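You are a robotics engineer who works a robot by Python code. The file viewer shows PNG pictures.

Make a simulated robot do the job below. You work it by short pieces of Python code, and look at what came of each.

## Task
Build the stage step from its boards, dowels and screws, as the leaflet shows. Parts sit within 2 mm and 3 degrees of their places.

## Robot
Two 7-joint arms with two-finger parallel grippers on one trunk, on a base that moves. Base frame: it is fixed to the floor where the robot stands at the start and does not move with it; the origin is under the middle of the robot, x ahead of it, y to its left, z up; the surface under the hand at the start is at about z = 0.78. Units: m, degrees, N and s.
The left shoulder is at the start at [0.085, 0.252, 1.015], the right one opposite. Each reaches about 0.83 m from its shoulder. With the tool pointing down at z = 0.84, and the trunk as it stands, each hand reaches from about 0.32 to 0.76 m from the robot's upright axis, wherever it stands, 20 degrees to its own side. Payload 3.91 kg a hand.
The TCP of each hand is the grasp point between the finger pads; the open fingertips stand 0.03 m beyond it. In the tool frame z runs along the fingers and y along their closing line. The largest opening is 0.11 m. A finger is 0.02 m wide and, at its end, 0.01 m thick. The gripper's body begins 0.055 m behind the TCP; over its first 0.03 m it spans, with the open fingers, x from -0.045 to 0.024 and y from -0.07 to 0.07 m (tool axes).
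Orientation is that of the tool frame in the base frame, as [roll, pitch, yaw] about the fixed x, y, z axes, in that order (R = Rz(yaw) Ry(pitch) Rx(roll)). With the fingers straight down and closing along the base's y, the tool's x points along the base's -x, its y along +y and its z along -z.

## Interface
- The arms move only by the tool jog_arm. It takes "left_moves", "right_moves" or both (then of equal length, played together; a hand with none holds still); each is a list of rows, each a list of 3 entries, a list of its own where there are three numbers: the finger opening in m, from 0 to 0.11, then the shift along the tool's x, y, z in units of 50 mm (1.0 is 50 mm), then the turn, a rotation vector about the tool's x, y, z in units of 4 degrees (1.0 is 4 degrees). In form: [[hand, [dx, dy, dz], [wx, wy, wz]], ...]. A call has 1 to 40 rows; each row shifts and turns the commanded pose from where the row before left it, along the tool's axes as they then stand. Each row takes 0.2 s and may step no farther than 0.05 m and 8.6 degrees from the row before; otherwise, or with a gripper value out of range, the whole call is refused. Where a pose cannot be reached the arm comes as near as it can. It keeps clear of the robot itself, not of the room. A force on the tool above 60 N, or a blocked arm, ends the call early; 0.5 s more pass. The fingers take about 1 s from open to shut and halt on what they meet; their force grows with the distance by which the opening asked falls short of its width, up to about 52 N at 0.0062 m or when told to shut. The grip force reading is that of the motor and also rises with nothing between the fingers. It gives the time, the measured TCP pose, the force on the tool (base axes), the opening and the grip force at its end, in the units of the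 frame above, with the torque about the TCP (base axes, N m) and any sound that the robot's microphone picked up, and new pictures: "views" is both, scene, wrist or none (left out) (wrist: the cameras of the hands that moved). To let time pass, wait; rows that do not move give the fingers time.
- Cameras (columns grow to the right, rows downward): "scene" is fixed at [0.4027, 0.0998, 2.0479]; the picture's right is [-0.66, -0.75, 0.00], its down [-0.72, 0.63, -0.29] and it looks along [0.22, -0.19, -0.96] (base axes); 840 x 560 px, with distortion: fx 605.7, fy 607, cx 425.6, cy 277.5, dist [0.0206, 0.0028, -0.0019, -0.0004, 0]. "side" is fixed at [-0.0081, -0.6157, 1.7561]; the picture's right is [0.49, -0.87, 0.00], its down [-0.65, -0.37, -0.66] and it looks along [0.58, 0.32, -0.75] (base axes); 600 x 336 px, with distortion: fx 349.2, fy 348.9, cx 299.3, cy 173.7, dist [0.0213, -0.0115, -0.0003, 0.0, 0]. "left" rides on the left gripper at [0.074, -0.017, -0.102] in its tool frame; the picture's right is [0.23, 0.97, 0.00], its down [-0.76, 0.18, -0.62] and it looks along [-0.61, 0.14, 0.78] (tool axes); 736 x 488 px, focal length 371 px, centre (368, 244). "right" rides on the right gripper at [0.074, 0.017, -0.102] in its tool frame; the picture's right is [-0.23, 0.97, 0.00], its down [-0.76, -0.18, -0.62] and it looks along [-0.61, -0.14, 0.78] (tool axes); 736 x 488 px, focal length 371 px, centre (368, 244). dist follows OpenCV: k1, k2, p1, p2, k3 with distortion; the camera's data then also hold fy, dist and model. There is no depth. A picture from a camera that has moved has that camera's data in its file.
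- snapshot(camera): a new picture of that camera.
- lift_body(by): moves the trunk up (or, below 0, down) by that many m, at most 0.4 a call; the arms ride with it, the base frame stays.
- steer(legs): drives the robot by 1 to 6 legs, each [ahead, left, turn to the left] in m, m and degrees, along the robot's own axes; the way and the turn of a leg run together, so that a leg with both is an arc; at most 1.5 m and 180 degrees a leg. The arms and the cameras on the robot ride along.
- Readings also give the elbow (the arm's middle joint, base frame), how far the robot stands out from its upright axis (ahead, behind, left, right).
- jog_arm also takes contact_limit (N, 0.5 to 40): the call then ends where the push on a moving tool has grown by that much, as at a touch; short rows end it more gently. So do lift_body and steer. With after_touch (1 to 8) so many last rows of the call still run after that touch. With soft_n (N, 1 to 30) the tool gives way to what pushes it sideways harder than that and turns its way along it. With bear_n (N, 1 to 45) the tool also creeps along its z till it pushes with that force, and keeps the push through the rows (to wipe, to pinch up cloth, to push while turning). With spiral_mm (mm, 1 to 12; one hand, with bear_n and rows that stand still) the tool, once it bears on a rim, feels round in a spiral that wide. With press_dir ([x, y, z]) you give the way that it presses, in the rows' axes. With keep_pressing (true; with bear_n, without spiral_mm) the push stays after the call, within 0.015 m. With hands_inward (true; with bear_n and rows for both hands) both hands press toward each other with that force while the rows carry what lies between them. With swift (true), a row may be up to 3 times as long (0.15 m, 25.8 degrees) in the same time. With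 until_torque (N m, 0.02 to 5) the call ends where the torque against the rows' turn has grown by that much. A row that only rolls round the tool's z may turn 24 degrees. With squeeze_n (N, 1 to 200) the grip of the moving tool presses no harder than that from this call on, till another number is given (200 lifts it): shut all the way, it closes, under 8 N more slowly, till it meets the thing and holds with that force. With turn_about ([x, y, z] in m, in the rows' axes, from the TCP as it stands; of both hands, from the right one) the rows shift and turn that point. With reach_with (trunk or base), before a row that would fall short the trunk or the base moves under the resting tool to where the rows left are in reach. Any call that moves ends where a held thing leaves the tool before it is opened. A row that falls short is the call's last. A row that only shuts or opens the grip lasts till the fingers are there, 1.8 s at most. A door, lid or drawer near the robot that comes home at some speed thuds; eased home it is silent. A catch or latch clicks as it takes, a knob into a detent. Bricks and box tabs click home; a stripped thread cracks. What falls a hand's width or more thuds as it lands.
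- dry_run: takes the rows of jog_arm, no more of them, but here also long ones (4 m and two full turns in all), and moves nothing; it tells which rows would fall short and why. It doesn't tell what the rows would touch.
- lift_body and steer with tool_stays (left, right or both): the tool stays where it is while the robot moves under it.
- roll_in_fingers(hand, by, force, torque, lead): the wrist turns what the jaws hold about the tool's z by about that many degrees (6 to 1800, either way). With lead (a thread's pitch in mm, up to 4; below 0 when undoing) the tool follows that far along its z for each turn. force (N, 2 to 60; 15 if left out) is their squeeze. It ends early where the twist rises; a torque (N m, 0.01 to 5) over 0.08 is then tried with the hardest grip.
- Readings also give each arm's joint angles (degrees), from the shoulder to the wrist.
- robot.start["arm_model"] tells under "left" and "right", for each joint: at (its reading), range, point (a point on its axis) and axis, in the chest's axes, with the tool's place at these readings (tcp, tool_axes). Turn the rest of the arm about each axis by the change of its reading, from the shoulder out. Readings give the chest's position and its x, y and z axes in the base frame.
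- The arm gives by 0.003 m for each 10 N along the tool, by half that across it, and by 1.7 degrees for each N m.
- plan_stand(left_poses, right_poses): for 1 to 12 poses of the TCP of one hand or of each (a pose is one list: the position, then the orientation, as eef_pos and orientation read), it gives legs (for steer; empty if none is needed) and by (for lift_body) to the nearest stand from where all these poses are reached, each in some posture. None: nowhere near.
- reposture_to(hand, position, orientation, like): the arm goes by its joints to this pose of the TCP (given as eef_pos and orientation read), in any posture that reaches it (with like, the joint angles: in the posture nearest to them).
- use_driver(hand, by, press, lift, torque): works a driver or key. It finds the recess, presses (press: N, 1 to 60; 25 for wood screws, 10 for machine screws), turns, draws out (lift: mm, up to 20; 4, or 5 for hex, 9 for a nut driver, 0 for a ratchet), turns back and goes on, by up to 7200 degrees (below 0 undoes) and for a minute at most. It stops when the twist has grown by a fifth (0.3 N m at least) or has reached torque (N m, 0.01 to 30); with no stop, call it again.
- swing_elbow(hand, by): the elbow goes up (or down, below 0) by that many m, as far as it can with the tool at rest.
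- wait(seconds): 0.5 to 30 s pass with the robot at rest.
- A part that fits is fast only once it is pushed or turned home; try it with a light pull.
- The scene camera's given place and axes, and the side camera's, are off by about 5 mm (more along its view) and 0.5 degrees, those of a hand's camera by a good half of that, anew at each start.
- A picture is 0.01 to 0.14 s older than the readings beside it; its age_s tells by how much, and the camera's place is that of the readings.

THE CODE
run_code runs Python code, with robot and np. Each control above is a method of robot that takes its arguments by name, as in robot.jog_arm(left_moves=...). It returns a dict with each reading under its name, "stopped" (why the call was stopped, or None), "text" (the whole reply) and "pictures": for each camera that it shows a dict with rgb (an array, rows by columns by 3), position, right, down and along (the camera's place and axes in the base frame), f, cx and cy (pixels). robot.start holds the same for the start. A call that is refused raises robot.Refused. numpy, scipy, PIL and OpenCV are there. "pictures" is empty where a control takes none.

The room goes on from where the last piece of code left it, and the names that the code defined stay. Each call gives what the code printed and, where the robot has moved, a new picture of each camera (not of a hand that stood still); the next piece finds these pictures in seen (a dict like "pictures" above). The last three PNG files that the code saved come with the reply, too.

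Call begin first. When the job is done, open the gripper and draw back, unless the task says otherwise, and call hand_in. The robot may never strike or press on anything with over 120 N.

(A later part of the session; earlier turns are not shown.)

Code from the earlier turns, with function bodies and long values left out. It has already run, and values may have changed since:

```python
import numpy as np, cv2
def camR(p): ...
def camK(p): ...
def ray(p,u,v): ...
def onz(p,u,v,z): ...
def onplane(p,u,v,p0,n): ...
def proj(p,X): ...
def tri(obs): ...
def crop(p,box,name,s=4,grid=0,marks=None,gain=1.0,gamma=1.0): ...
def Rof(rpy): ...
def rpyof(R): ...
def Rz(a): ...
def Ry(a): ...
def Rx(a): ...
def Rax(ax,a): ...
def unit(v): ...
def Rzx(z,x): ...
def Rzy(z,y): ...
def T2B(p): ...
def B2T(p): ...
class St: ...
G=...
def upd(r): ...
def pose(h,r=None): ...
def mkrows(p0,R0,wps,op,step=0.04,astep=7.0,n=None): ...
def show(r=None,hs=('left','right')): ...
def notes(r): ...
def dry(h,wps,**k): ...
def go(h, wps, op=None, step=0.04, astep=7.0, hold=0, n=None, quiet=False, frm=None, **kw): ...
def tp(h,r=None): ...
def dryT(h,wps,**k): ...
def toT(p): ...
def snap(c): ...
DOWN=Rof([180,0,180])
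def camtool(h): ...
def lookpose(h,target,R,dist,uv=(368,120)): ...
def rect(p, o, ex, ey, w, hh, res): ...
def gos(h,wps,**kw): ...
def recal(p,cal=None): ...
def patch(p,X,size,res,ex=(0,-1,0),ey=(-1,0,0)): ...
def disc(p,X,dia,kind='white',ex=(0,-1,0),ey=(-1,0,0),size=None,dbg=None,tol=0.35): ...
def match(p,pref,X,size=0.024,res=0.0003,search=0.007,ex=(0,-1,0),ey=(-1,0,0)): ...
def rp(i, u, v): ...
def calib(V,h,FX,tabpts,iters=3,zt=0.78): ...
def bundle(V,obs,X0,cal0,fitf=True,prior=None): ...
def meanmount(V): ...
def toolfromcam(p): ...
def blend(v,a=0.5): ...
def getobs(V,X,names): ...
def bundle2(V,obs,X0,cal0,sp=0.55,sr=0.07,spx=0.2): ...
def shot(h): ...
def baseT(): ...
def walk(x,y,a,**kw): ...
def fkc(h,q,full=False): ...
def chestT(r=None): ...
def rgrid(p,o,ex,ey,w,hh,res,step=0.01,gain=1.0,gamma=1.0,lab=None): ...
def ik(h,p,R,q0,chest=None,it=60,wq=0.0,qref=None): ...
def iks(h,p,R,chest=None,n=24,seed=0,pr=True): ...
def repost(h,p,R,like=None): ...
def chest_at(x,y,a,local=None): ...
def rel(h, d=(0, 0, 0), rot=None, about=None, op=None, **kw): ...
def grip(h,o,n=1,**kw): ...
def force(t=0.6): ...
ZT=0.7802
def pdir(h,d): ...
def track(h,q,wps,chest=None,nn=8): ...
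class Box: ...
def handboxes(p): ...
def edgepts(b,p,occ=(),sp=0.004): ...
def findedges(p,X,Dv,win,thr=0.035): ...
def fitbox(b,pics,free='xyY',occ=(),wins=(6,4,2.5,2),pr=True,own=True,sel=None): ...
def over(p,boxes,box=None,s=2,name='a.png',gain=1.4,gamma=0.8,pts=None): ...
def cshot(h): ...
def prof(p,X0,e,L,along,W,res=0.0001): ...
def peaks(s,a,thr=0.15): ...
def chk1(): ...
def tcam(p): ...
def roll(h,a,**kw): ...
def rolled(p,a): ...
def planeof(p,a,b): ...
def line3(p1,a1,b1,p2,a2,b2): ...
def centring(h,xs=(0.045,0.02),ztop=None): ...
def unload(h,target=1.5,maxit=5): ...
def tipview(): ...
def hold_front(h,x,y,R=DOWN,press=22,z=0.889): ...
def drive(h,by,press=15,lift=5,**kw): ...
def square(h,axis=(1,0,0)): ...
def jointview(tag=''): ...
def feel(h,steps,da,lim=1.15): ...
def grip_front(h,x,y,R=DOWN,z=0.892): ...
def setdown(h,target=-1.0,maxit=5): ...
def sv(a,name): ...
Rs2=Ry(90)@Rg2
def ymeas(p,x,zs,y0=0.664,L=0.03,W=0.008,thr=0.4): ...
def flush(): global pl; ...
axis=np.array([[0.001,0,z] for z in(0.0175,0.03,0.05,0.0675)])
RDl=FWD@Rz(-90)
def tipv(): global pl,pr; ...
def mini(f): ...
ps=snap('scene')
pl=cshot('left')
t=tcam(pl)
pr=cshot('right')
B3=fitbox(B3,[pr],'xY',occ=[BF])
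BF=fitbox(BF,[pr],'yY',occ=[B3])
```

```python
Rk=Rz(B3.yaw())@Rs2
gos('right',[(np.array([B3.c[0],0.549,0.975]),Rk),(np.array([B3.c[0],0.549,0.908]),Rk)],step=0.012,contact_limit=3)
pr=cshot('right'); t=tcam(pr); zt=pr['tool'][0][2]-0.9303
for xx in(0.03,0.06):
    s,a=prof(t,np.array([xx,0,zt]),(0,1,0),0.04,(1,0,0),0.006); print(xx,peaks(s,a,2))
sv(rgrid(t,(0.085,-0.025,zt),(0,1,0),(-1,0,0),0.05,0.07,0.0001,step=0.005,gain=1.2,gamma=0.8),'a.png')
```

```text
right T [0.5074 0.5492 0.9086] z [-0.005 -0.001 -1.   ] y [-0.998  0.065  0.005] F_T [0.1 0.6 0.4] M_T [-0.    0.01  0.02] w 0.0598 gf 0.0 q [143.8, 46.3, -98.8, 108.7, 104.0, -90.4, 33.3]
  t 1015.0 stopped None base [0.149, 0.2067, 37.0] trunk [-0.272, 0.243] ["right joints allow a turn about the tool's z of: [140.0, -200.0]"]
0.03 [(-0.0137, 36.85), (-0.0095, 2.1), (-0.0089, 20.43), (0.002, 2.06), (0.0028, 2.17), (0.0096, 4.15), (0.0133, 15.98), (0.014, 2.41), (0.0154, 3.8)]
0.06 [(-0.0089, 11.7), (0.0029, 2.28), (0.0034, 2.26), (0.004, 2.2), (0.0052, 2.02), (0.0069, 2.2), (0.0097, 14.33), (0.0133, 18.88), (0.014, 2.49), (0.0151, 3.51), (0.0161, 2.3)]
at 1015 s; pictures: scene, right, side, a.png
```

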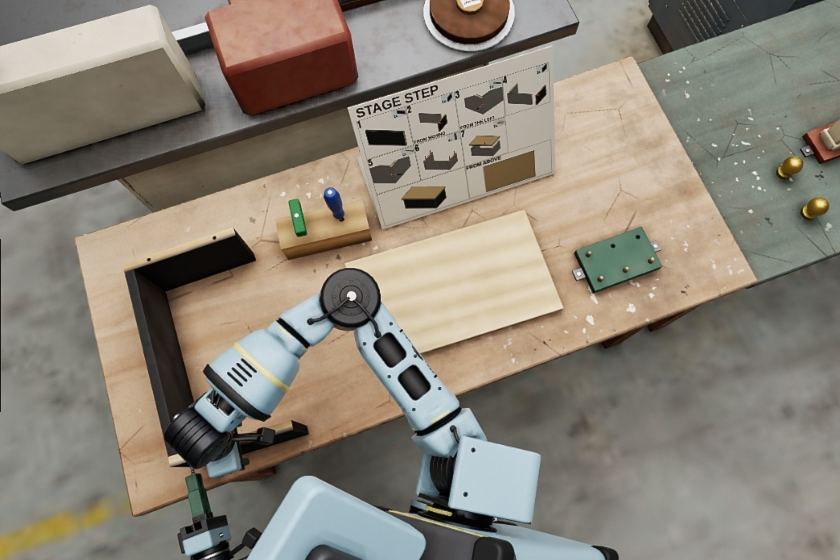

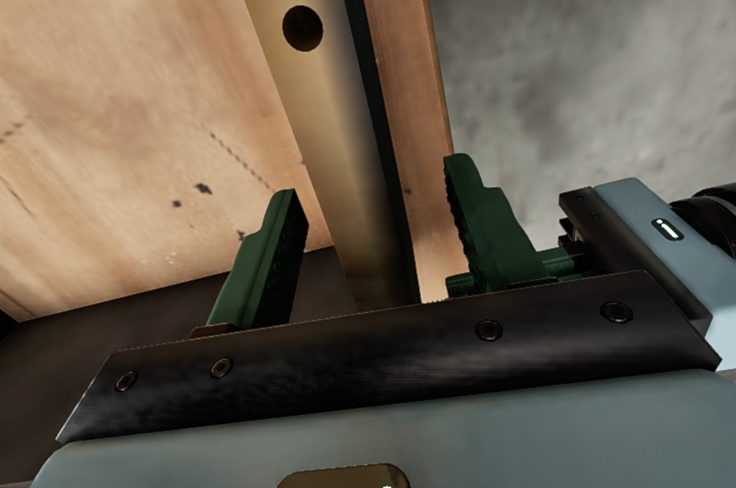

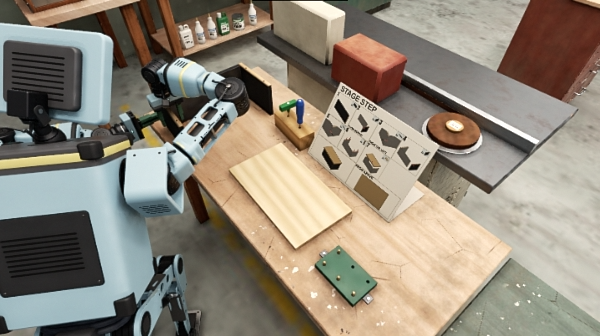

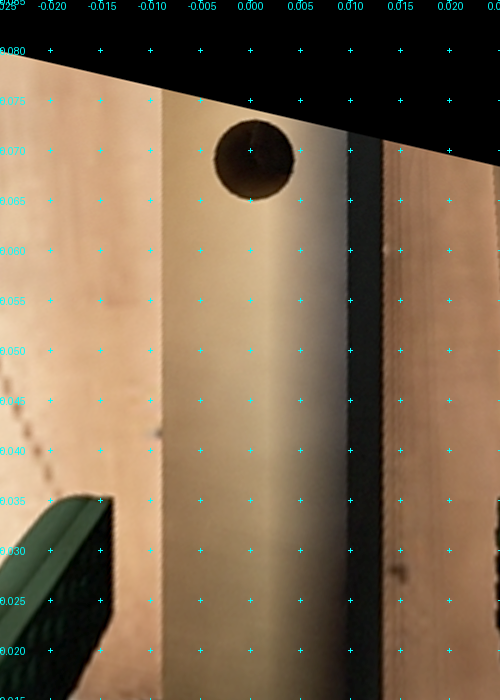

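```python
rel('right',(-0.0008,0,0),quiet=True)
grip('right',0.023,n=3); grip('right',0.0,n=2,squeeze_n=200); force()
piv=np.array([0.5233,0.6582,0.9])
r=rel('right',rot=Rz(4.0),about=piv,k=8); force()
pr=cshot('right'); pl=cshot('left'); t=tcam(pl)
sv(crop(pl,(320,100,430,230),None,8,grid=10,gain=1.6,gamma=0.7,marks=proj(t,axis)),'c.png')
```

```text
right T [0.5073 0.5492 0.9086] z [-0.005 -0.001 -1.   ] y [-0.998  0.065  0.005] F_T [ 0.  -0.6 -0.5] M_T [ 0.01  0.03 -0.01] w 0.0228 gf 0.0 q [143.8, 46.3, -98.8, 108.7, 104.0, -90.4, 33.4]
  t 1016.5 stopped None base [0.149, 0.2067, 37.0] trunk [-0.272, 0.243] ['left_mean force: [-2.12, 0.53, -0.63]', 'right_mean force: [-0.22, 0.04, -0.03]', "right joints allow a turn about the tool's z of: [140.0, -200.0]"]
right T [0.5069 0.5493 0.9087] z [-0.004 -0.002 -1.   ] y [-0.998  0.063  0.003] F_T [-0.5  0.4  0.1] M_T [ 0.02 -0.02  0.07] w 0.0178 gf 52.5 q [143.9, 46.2, -98.8, 108.8, 104.0, -90.4, 33.3]
  t 1017.3 stopped None base [0.149, 0.2067, 37.0] trunk [-0.272, 0.243] ['left_mean force: [-2.2, 0.56, -0.65]', 'right_mean force: [-0.48, -0.05, 0.48]', "right joints allow a turn about the tool's z of: [140.0, -200.0]"]
left F [-2.1  0.2 -0.7] M [-0.02  0.03 -0.01] right F [-0.5  0.4  0.1] M [0.01 0.03 0.05]
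right T [0.5145 0.5491 0.909 ] z [-0.003 -0.    -1.   ] y [-1.    -0.003  0.003] F_T [0.1 2.1 2.2] M_T [-0.48  0.1  -0.08] w 0.0178 gf 52.3 q [143.4, 46.9, -98.4, 108.2, 103.6, -90.9, 28.5]
  t 1019.8 stopped None base [0.149, 0.2067, 37.0] trunk [-0.272, 0.243] ["right joints allow a turn about the tool's z of: [150.0, -200.0]"]
left F [-1.3 -0.9 -0.3] M [ 0.    0.   -0.06] right F [-0.4  1.6  0.7] M [ 0.34 -0.01 -0.01]
at 1020 s; pictures: scene, right, side, c.png
```

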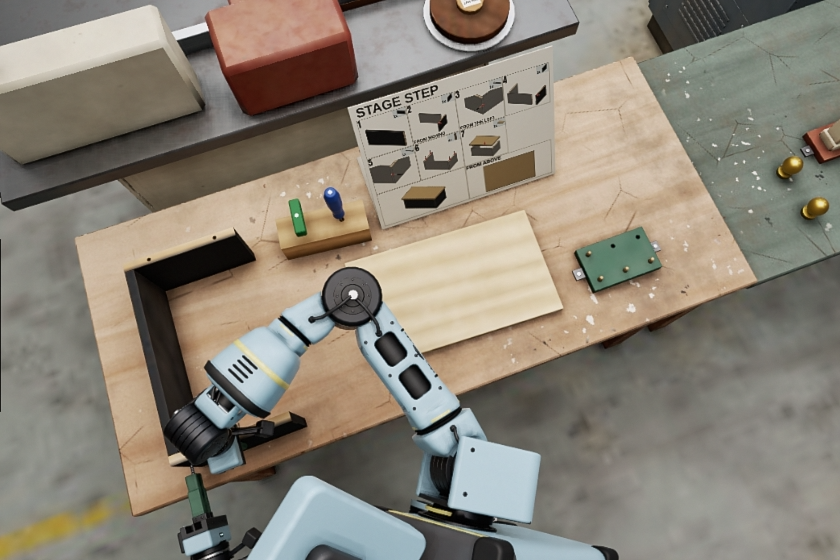

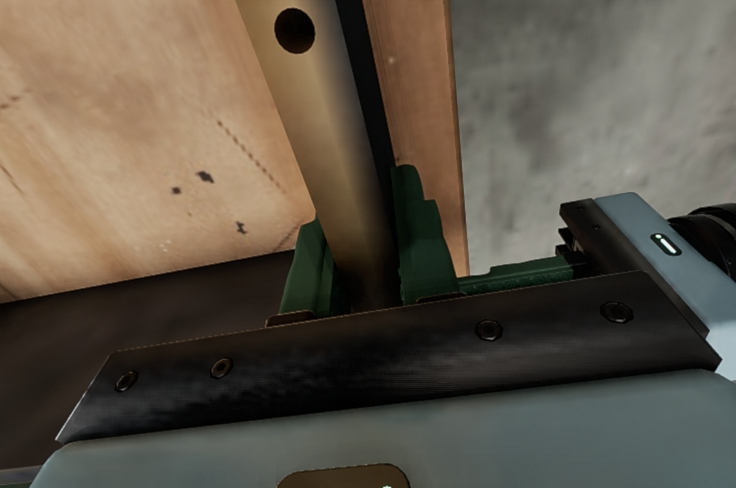

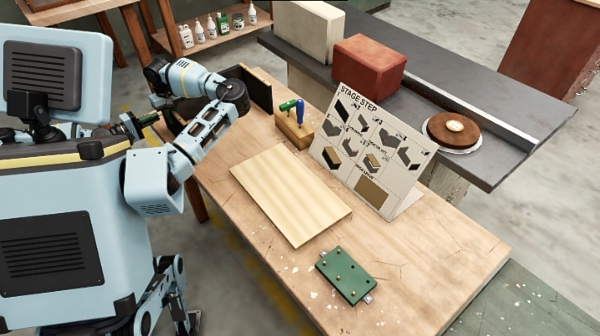

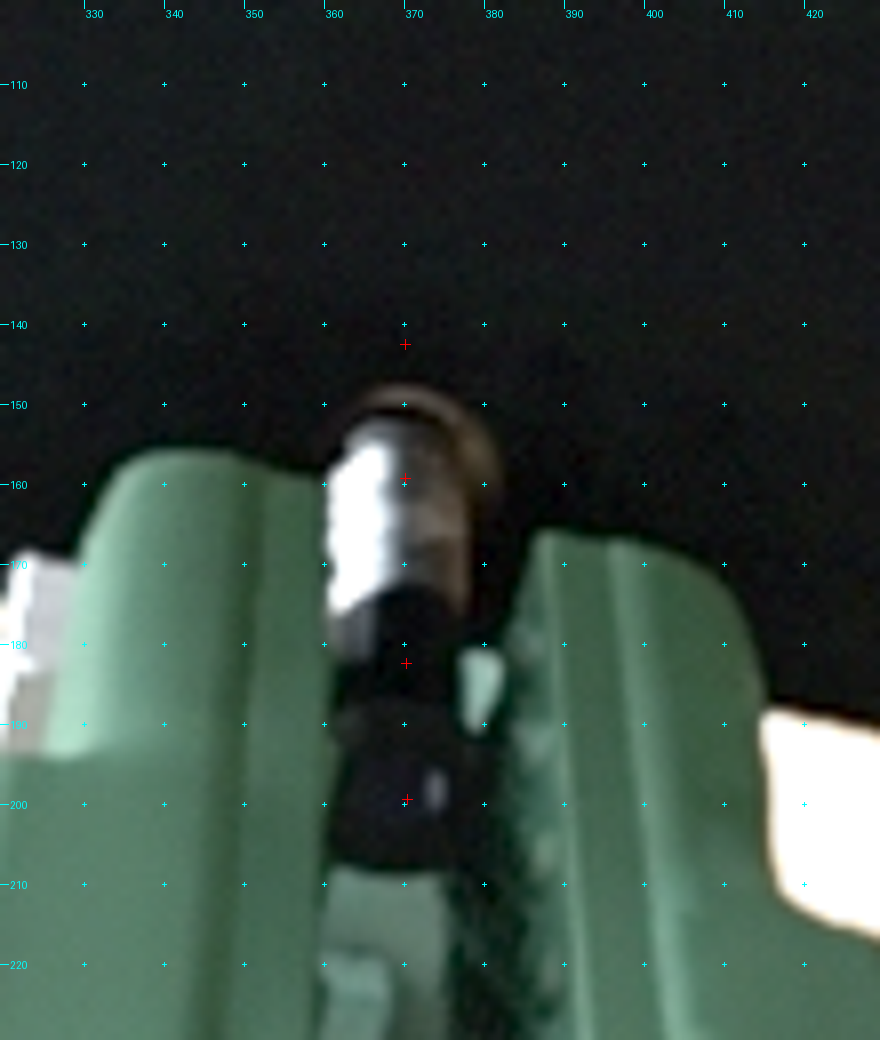

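```python
force()
grip('right',0.023,n=3); grip('right',0.06,n=2)
rel('right',(0,0,0.09),step=0.025)
pr=cshot('right')
B3=Box([0.018,0.220,0.150],[0.5145,0.549,ZT+0.075],Rz(0.3))
B3=fitbox(B3,[pr],'xY',occ=[BF]); BF=fitbox(BF,[pr],'yY',occ=[B3])
gos('right',[(np.array([0.50,0.637,0.99]),DOWN)],op=0.11,step=0.03)
tipv()
sv(rgrid(pr,(0.56,0.68,0.9303),(0,-1,0),(-1,0,0),0.10,0.07,0.0001,step=0.005,gain=1.2,gamma=0.7),'c.png')
force()
```

```text
left F [-1.3 -1.3 -0.4] M [ 0.   -0.01 -0.04] right F [-0.2  1.5  0.1] M [ 0.3  -0.01  0.03]
right T [0.5145 0.549  0.909 ] z [-0.002 -0.    -1.   ] y [-1.    -0.003  0.002] F_T [ 0.4 -0.5  0. ] M_T [ 0.04 -0.01  0.03] w 0.0227 gf 0.1 q [143.4, 46.9, -98.4, 108.2, 103.5, -90.9, 28.5]
  t 1021.9 stopped None base [0.149, 0.2067, 37.0] trunk [-0.272, 0.243] ['left_mean force: [-1.61, -0.16, -0.23]', 'right_mean force: [-0.03, 0.42, -0.41]', "right joints allow a turn about the tool's z of: [150.0, -200.0]"]
right T [0.5145 0.5489 0.9091] z [-0.002 -0.    -1.   ] y [-1.    -0.003  0.002] F_T [ 0.6 -0.6 -0.4] M_T [0.01 0.01 0.01] w 0.0595 gf 0.1 q [143.4, 46.9, -98.4, 108.3, 103.5, -90.9, 28.5]
  t 1022.9 stopped None base [0.149, 0.2067, 37.0] trunk [-0.272, 0.243] ['left_mean force: [-1.51, -0.11, -0.21]', 'right_mean force: [0.15, -0.09, -0.11]', "right joints allow a turn about the tool's z of: [150.0, -200.0]"]
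right T [0.5142 0.548  0.9964] z [-0.002 -0.    -1.   ] y [-1.    -0.005  0.002] F_T [ 0.4 -0.3  0.5] M_T [-0.04 -0.   -0.02] w 0.0595 gf 0.0 q [151.3, 44.6, -93.8, 101.9, 111.4, -100.3, 26.5]
  t 1024.2 stopped None base [0.149, 0.2067, 37.0] trunk [-0.272, 0.243] ["right joints allow a turn about the tool's z of: [150.0, -200.0]"]
Box d [0.018 0.22  0.15 ] c [0.515  0.549  0.8552] rpy [0.   0.   0.28] n 116 med 0.08 inl 1.00 sd {'x': 0.01, 'Y': 0.01}
Box d [0.364 0.018 0.15 ] c [0.707  0.6524 0.8552] rpy [0.   0.   0.34] n 77 med 0.22 inl 1.00 sd {'y': 0.06, 'Y': 0.04}
right T [0.5007 0.638  0.9899] z [-0.003 -0.003 -1.   ] y [ 0.002  1.    -0.003] F_T [ 0.3 -0.2 -0.3] M_T [-0.01  0.04  0.03] w 0.11 gf 0.1 q [153.8, 28.8, -104.9, 83.1, 115.0, -92.7, 110.0]
  t 1027.2 stopped None base [0.149, 0.2067, 37.0] trunk [-0.272, 0.243] ["right joints allow a turn about the tool's z of: [70.0, -280.0]"]
left F [-1.5 -0.3  0. ] M [-0.03 -0.   -0.03] right F [ 0.2 -0.1 -0.2] M [-0.02  0.02 -0.01]
at 1028 s; pictures: scene, right, side, a.png, b.png, c.png
```

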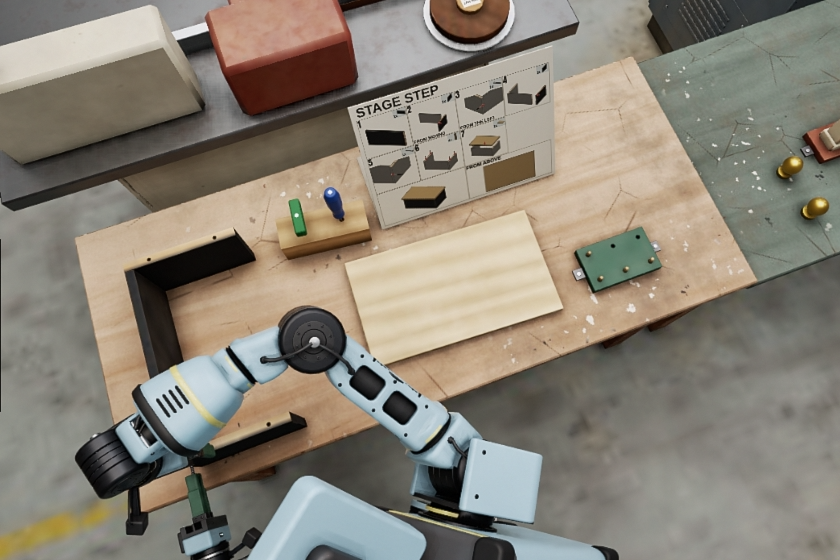

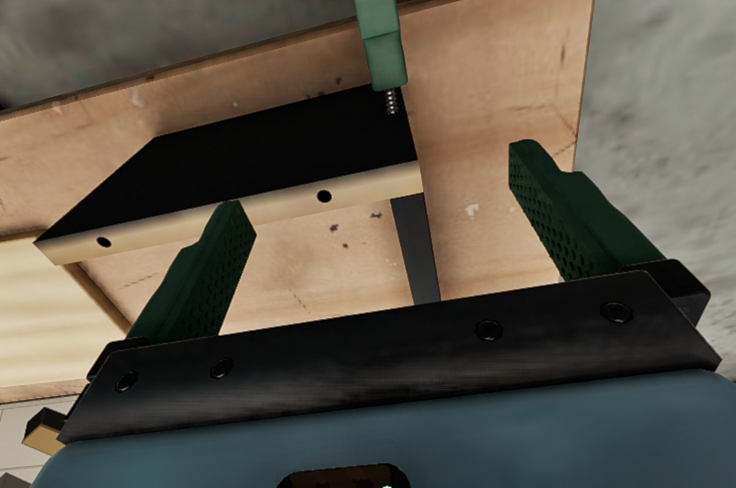

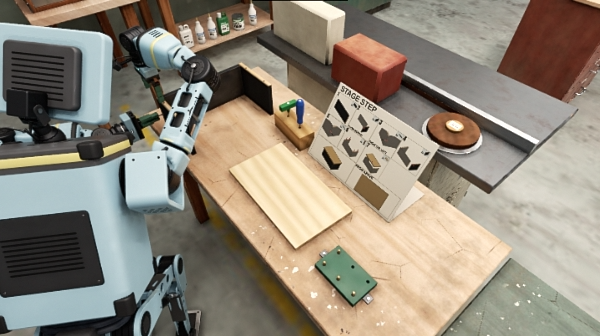

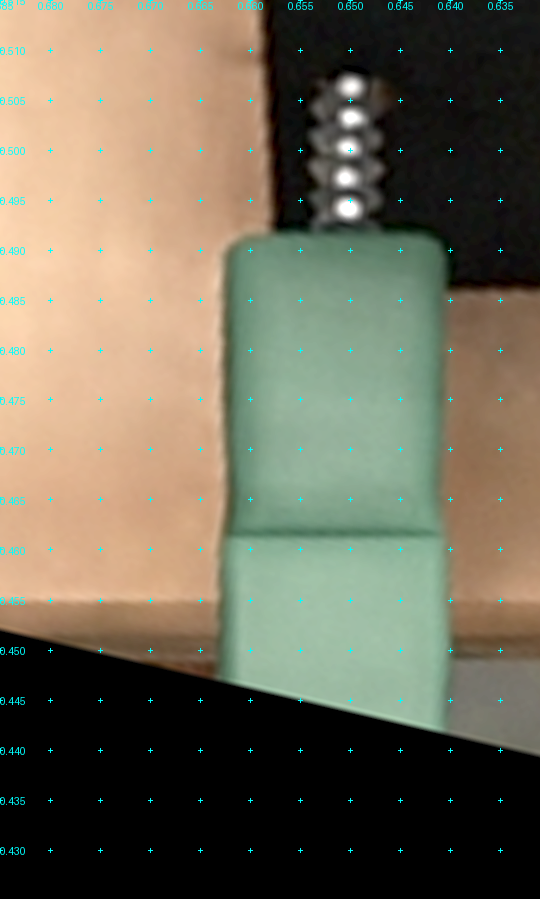

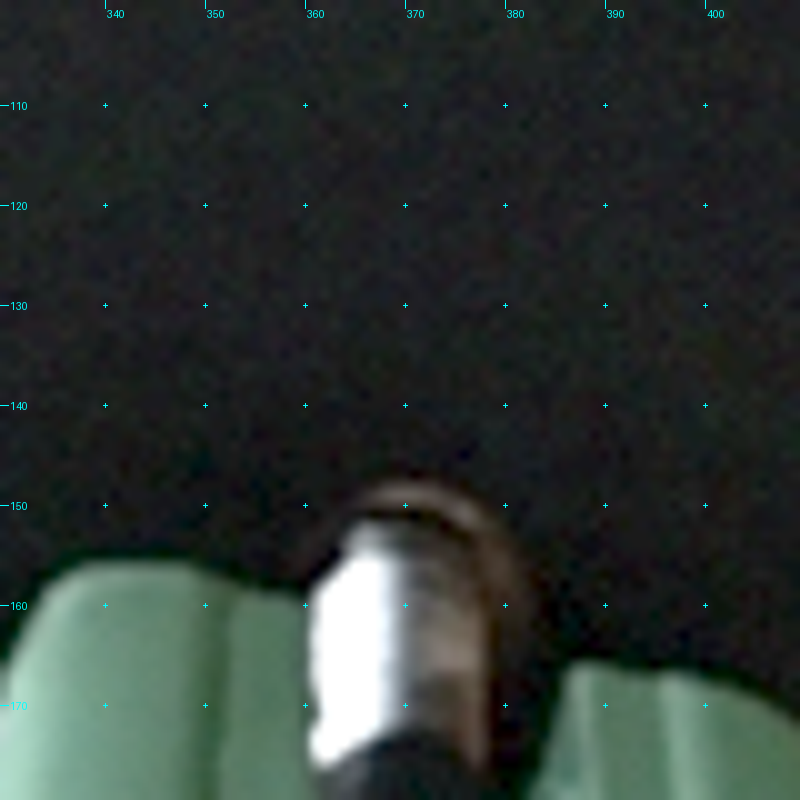

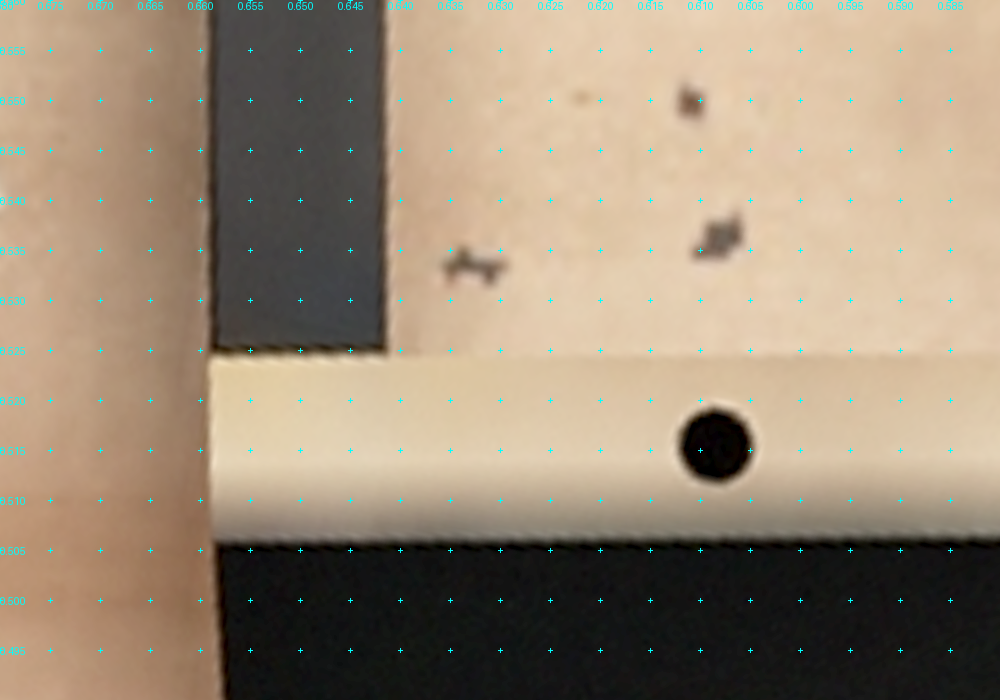

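```python
def edges2(h,xx=0.048,ztop=0.9303,W=0.006):
    p=cshot(h); t=tcam(p); zt=p['tool'][0][2]-ztop
    s,a=prof(t,np.array([xx,0,zt]),(0,1,0),0.034,(1,0,0),W); pk=peaks(s,a,1.5)
    best=None
    for u,g in pk:
        for v,k in pk:
            if 0.0168<v-u<0.0188 and (best is None or min(g,k)>best[0]): best=(min(g,k),u,v)
    print('edges',best,pk)
    sv(rgrid(t,(0.085,-0.025,zt),(0,1,0),(-1,0,0),0.05,0.07,0.0001,step=0.005,gain=1.5,gamma=0.8),'a.png')
    return None if best is None else (best[1]+best[2])/2
gos('right',[(np.array([0.585,0.651,0.985]),Rz(0.3)@DOWN)],op=0.06,step=0.03)
r=gos('right',[(np.array([0.585,0.651,0.889]),Rz(0.3)@DOWN)],step=0.01,contact_limit=3)
print(edges2('right'))
```

```text
right T [0.5852 0.6507 0.9854] z [ 0.003 -0.003 -1.   ] y [-0.002  1.    -0.003] F_T [ 0.2 -0.6 -0.5] M_T [-0.   -0.02  0.  ] w 0.0602 gf 0.0 q [151.2, 29.0, -107.1, 68.4, 112.2, -95.1, 94.9]
  t 1028.9 stopped None base [0.149, 0.2067, 37.0] trunk [-0.272, 0.243] ["right joints allow a turn about the tool's z of: [80.0, -270.0]"]
right T [0.5849 0.6514 0.8913] z [ 0.002  0.002 -1.   ] y [-0.01   1.     0.002] F_T [0.4 0.3 0.9] M_T [0.01 0.01 0.01] w 0.0602 gf 0.1 q [144.2, 31.9, -109.7, 75.5, 107.9, -85.2, 97.8]
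  t 1033.1 stopped None base [0.149, 0.2067, 37.0] trunk [-0.272, 0.243] ["right joints allow a turn about the tool's z of: [80.0, -270.0]"]
edges (4.97, -0.0108, 0.0069) [(-0.0115, 1.6), (-0.0108, 48.45), (-0.0102, 2.98), (0.0069, 4.97), (0.0078, 2.09), (0.0132, 18.84), (0.0149, 3.16), (0.0157, 1.57)]
-0.0019500000000000003
at 1033 s; pictures: scene, right, side, a.png
```

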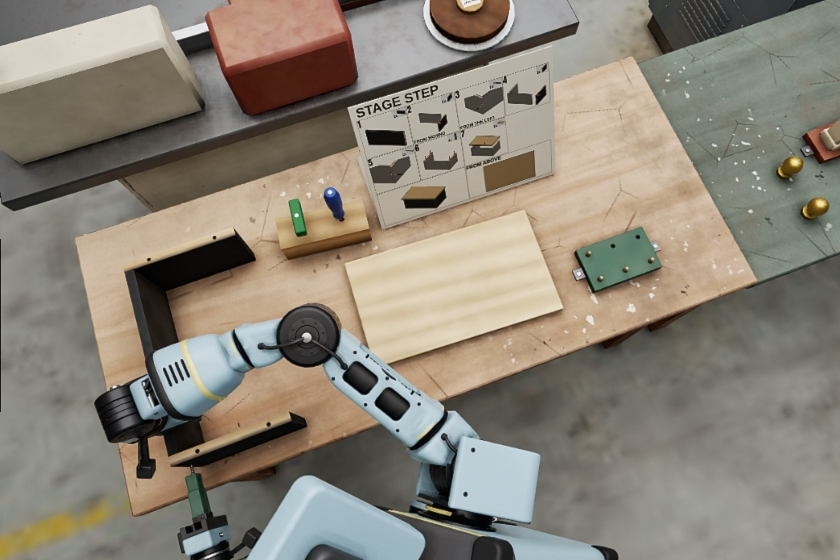

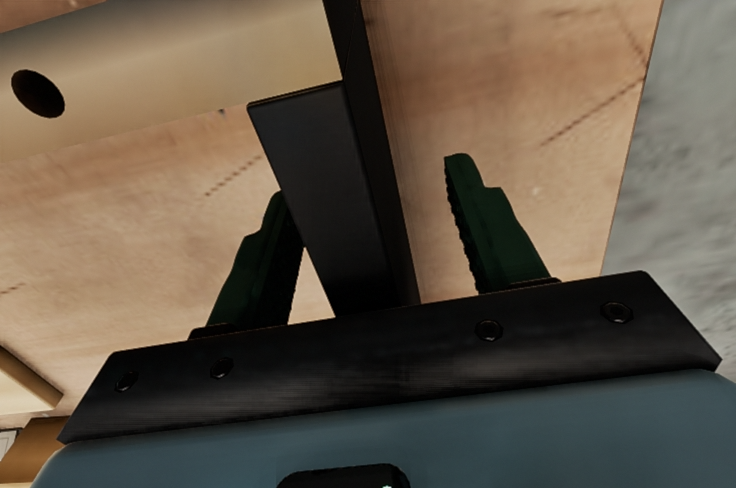

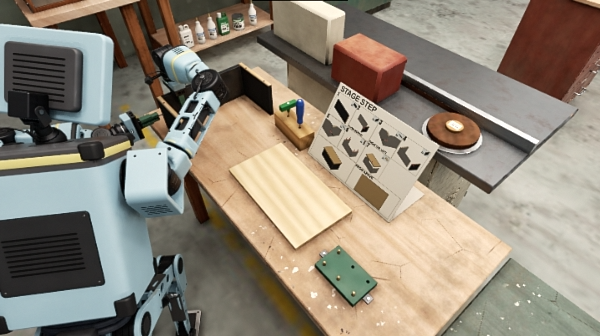

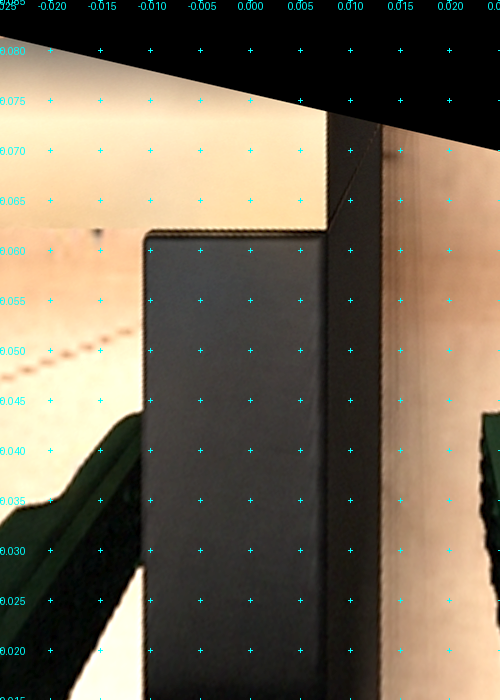

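```python
rel('right',(0,-0.0011,0),quiet=True); print(edges2('right'))
grip('right',0.023,n=2); grip('right',0.0,n=3,squeeze_n=200); force()
grip('right',0.0,n=8,bear_n=22,keep_pressing=True); force()
print(edges2('right'))
pl=cshot('left'); t=tcam(pl)
sv(crop(pl,(320,100,430,230),None,8,grid=10,gain=1.6,gamma=0.7,marks=proj(t,axis)),'c.png')
```

```text
edges (5.16, -0.009, 0.0086) [(-0.0097, 2.15), (-0.009, 48.37), (-0.0084, 2.69), (0.0086, 5.16), (0.0095, 1.9), (0.0136, 19.05), (0.0153, 3.08), (0.0163, 1.71)]
-0.00019999999999999966
right T [0.5869 0.6503 0.8913] z [ 0.002  0.004 -1.   ] y [-0.01   1.     0.003] F_T [ 0.4  0.1 -0.2] M_T [-0.02  0.    0.03] w 0.0232 gf 0.1 q [144.3, 32.1, -109.6, 75.8, 107.8, -85.2, 97.9]
  t 1034.6 stopped None base [0.149, 0.2067, 37.0] trunk [-0.272, 0.243] ['left_mean force: [-1.14, 0.11, 0.39]', 'right_mean force: [-0.01, 0.11, 0.31]', "right joints allow a turn about the tool's z of: [80.0, -270.0]"]
right T [0.5869 0.6504 0.8914] z [ 0.002  0.    -1.   ] y [-0.01  1.   -0.  ] F_T [0.5 0.7 0.2] M_T [-0.1   0.01 -0.03] w 0.018 gf 52.1 q [144.3, 32.0, -109.6, 75.7, 107.8, -85.3, 97.9]
  t 1035.6 stopped None base [0.149, 0.2067, 37.0] trunk [-0.272, 0.243] ['left_mean force: [-1.41, 0.44, 0.13]', 'right_mean force: [0.35, 0.72, 0.15]', "right joints allow a turn about the tool's z of: [80.0, -270.0]"]
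left F [-1.2 -0.5 -0. ] M [ 0.    0.02 -0.04] right F [0.5 0.6 0.2] M [-0.08  0.    0.02]
right T [0.5869 0.6504 0.8914] z [ 0.002  0.    -1.   ] y [-0.01  1.   -0.  ] F_T [ 3.6 -0.9 21.3] M_T [-0.42  0.03  0.01] w 0.018 gf 51.2 q [144.0, 31.9, -109.3, 75.3, 107.7, -85.5, 97.7]
  t 1038.0 stopped None base [0.149, 0.2067, 37.0] trunk [-0.272, 0.243] ['left_mean force: [0.22, 0.56, -1.15]', 'right_mean force: [2.16, -1.42, 18.75]', 'right_still pressing with: 22', "right joints allow a turn about the tool's z of: [80.0, -270.0]"]
left F [ 0.   0.9 -1.5] M [-0.01  0.1   0.1 ] right F [ 3.1 -0.9 21.9] M [-0.41  0.09  0.02]
edges (4.59, -0.0102, 0.0073) [(-0.0109, 1.78), (-0.0102, 45.37), (-0.0096, 2.53), (0.0073, 4.59), (0.0082, 2.02), (0.0134, 17.66), (0.0151, 3.51), (0.016, 1.55)]
-0.0014500000000000003
at 1039 s; pictures: scene, right, side, a.png, c.png
```

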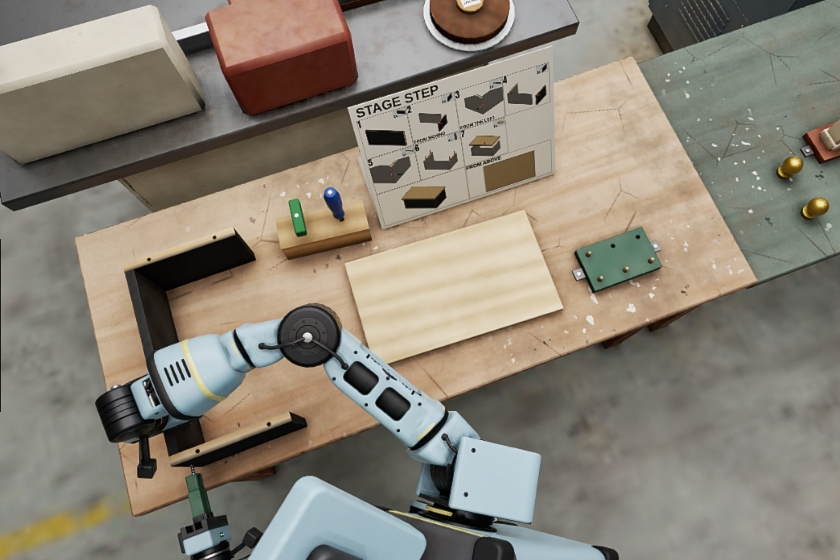

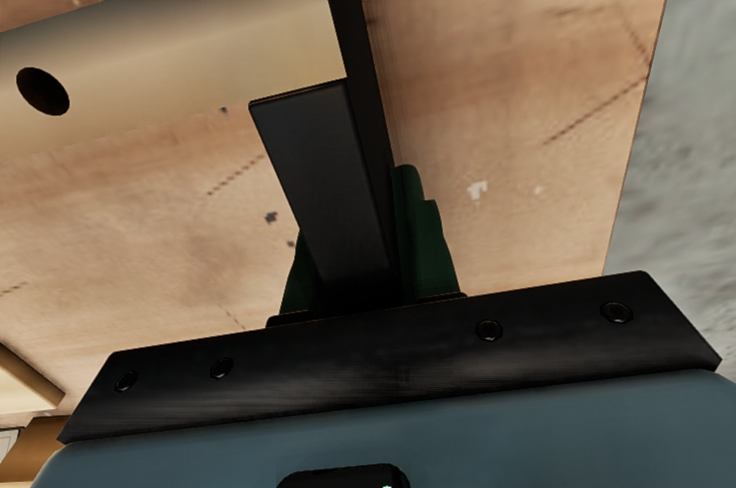

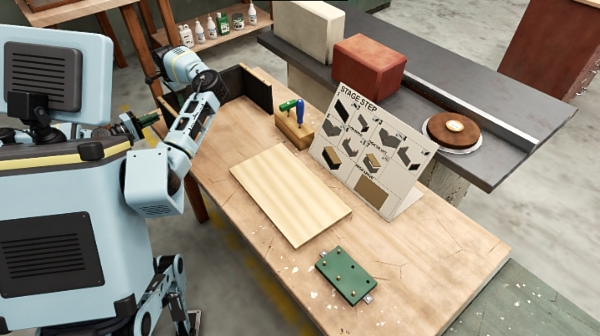

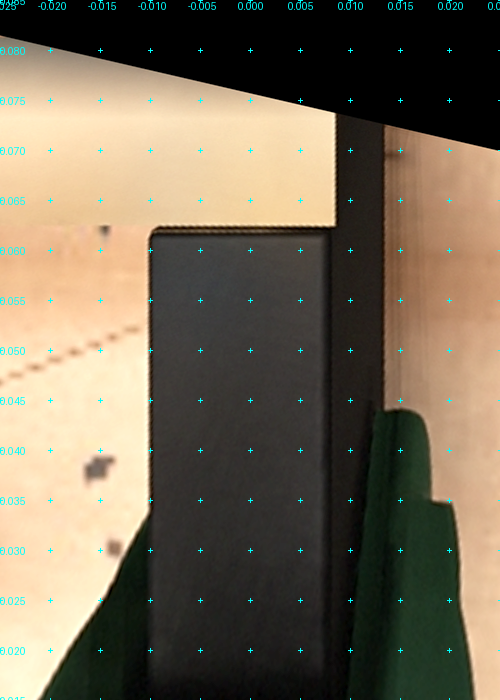

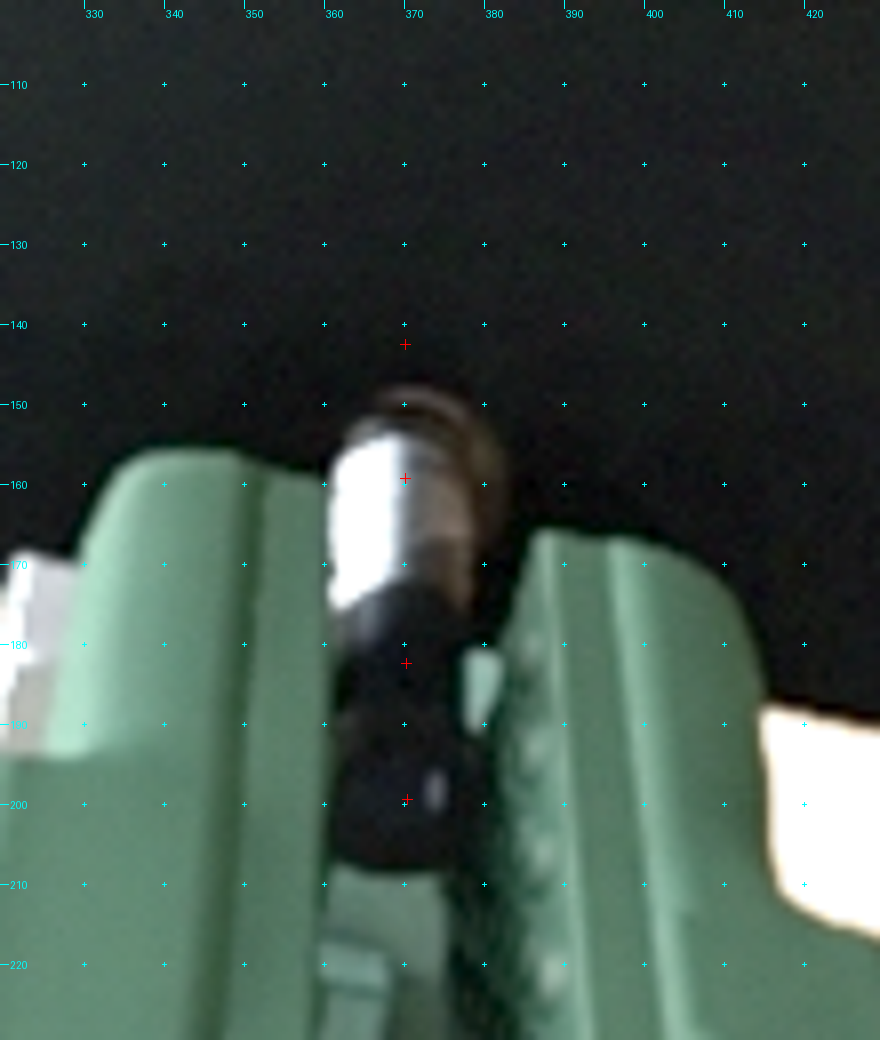

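```python
rel('left',(0,0,-0.0005),quiet=True); force()
x0=tp('left')[0].copy()
grip('left',0.0,n=8,bear_n=8,keep_pressing=True); force()
print(tp('left')[0]-x0)
r=upd(robot.roll_in_fingers(hand='left',by=360,force=30,lead=3)); show(r)
print(tp('left')[0]-x0)
G.open['left']=r['left_gripper_width']
pl=cshot('left'); t=tcam(pl); print(edges2('right'))
sv(crop(pl,(300,80,450,230),None,7,grid=10,gain=1.6,gamma=0.7,marks=proj(t,axis)),'c.png')
```

```text
left F [-2.2 -0.8  0.2] M [ 0.04 -0.01 -0.04] right F [ 3.6 -0.1 21.3] M [-0.46  0.09  0.01]
left T [0.4569 0.6532 0.8564] z [1.    0.002 0.   ] y [-0.     0.002 -1.   ] F_T [-7.9 -0.4  0.2] M_T [-0.04 -0.   -0.03] w 0.0083 gf 37.3 q [111.0, 19.9, -99.7, 100.9, 141.6, 27.9, 24.9]
  t 1041.9 stopped None base [0.149, 0.2067, 37.0] trunk [-0.272, 0.243] ['left_mean force: [-6.72, 1.65, 0.51]', 'left_still pressing with: 8', 'right_mean force: [4.06, -1.84, 21.0]', 'right_still pressing with: 22', "left joints allow a turn about the tool's z of: [250.0, -180.0]"]
left F [-7.  -0.4  0.4] M [-0.04 -0.04 -0.03] right F [ 4.6 -0.1 20.7] M [-0.39  0.11  0.01]
[-0.0006  0.0014  0.0013]
left T [0.4589 0.6502 0.8543] z [1.    0.013 0.011] y [-0.011  0.983 -0.185] F_T [ 0.  -0.1  0.2] M_T [-0.02  0.    0.03] w 0.016 gf 0.1 q [111.3, 19.1, -100.9, 100.7, 140.2, 30.0, -52.7]
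right T [0.586  0.6507 0.8908] z [ 0.002  0.002 -1.   ] y [-0.01   1.     0.002] F_T [ 2.9 -0.9 21.4] M_T [-0.35  0.12  0.04] w 0.018 gf 51.9 q [144.0, 32.0, -109.3, 75.4, 107.6, -85.4, 97.8]
  t 1065.8 stopped it turns too hard, or the strokes slip, at about 0.16 N m base [0.149, 0.2067, 37.0] trunk [-0.269, 0.246] ['left_mean force: [0.22, -0.24, 0.1]', 'right_mean force: [2.33, -1.61, 21.3]', 'right_still pressing with: 22', 'fingers rolled: 258.0', 'strokes: 4']
[ 0.0013 -0.0017 -0.0008]
edges (4.98, -0.0101, 0.0073) [(-0.0108, 1.95), (-0.0101, 49.0), (-0.0095, 2.83), (0.0073, 4.98), (0.0082, 2.21), (0.0134, 19.05), (0.0151, 3.7), (0.0159, 1.58)]
-0.0013999999999999998
at 1066 s; pictures: scene, left, side, a.png, c.png
```

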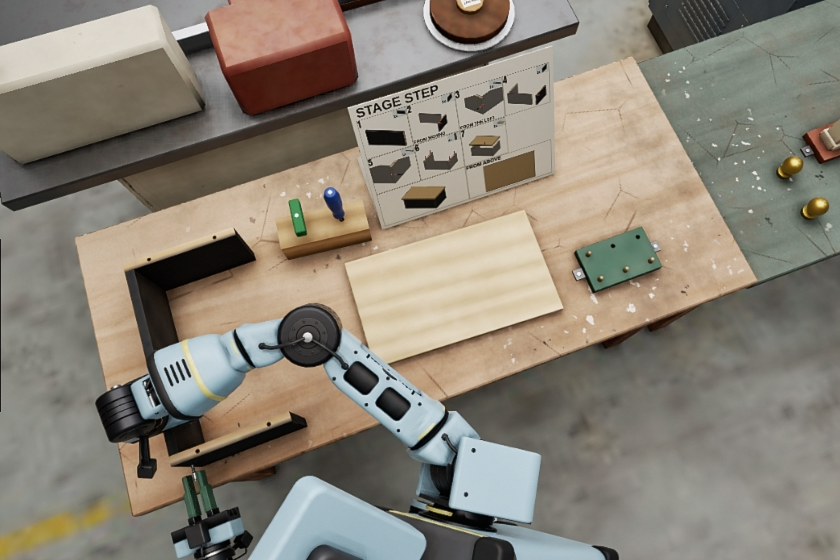

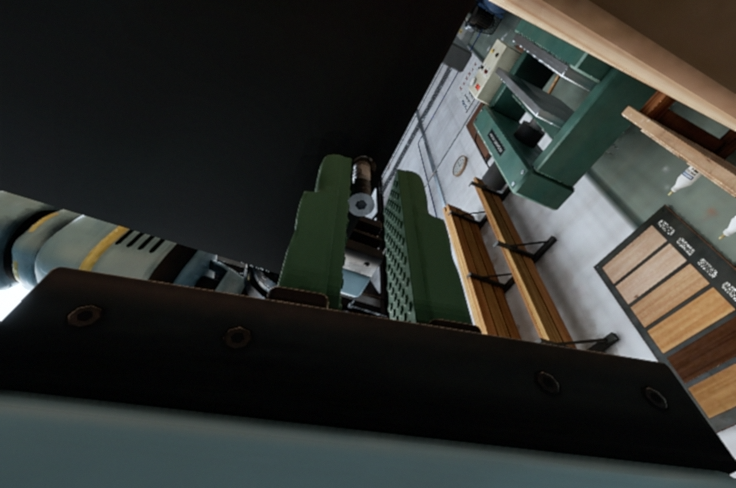

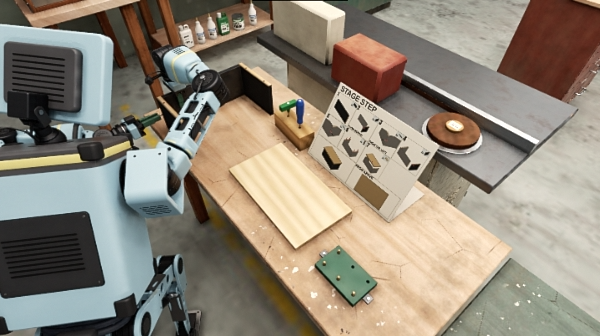

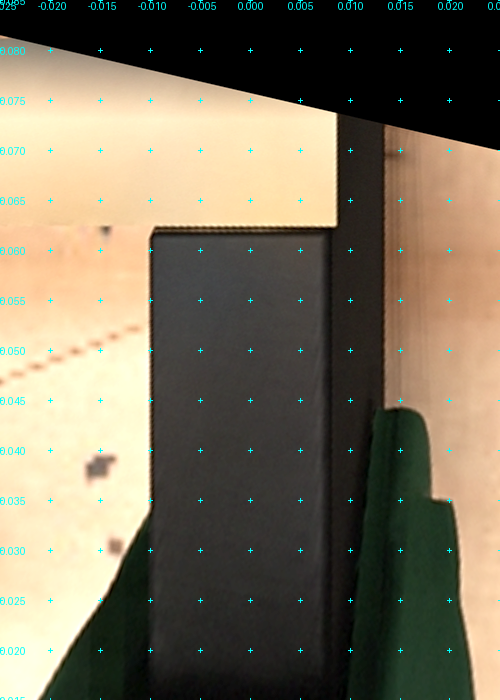

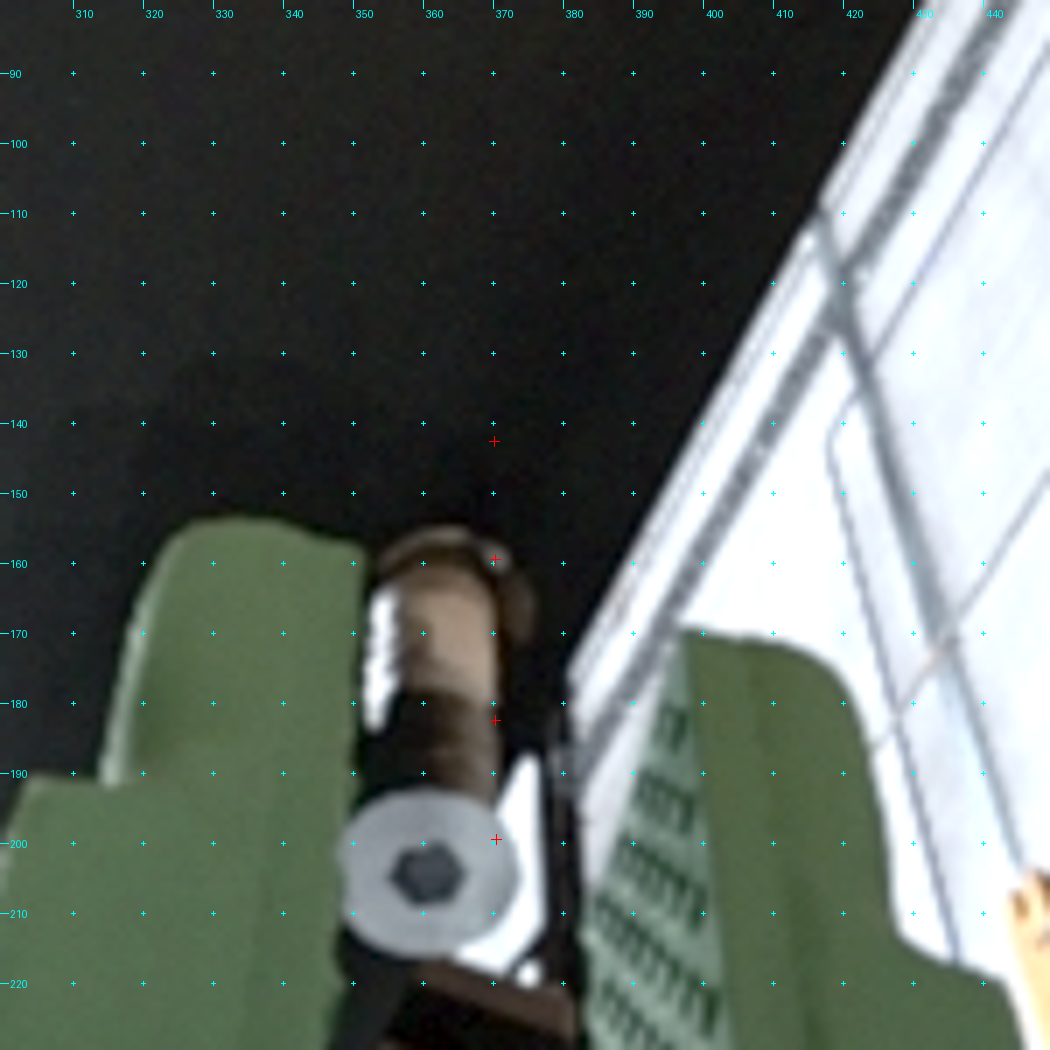

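```python
grip('left',0.04,n=3)
rel('left',(-0.05,0,0),step=0.015)
gos('left',[(np.array([0.40,0.651,0.8555]),RDl)],step=0.02)
pl=cshot('left')
sv(crop(pl,(300,80,450,230),None,7,grid=10,gain=1.6,gamma=0.7),'c.png')
VS=[pl]
```

```text
left T [0.4584 0.6504 0.8541] z [1.    0.015 0.012] y [-0.013  0.983 -0.184] F_T [0.1 0.  0.4] M_T [-0.05  0.    0.01] w 0.04 gf 0.1 q [111.2, 19.2, -100.9, 100.7, 140.0, 30.0, -52.7]
  t 1066.7 stopped None base [0.149, 0.2067, 37.0] trunk [-0.269, 0.246] ['left_mean force: [0.03, -0.36, -0.22]', 'right_mean force: [2.64, -1.88, 21.45]', 'right_still pressing with: 22', "left joints allow a turn about the tool's z of: [170.0, -260.0]"]
left T [0.4105 0.6508 0.8541] z [1.    0.015 0.012] y [-0.013  0.983 -0.184] F_T [ 0.2 -1.3 -0.1] M_T [ 0.02  0.03 -0.03] w 0.04 gf 0.1 q [111.0, 27.0, -102.1, 110.3, 139.1, 32.1, -54.1]
  t 1068.2 stopped None base [0.149, 0.2067, 37.0] trunk [-0.269, 0.246] ['right_still pressing with: 22', "left joints allow a turn about the tool's z of: [160.0, -260.0]"]
left T [0.3981 0.6524 0.8544] z [ 1.    -0.    -0.003] y [-0.003 -0.    -1.   ] F_T [-0.  -0.2  0.3] M_T [ 0.   -0.01  0.  ] w 0.04 gf 0.1 q [99.0, 30.2, -87.8, 112.6, 152.0, 24.2, 3.3]
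  t 1071.0 stopped None base [0.149, 0.2067, 37.0] trunk [-0.269, 0.246] ['right_still pressing with: 22', "left joints allow a turn about the tool's z of: [240.0, -180.0]"]
at 1071 s; pictures: scene, left, side, c.png
```

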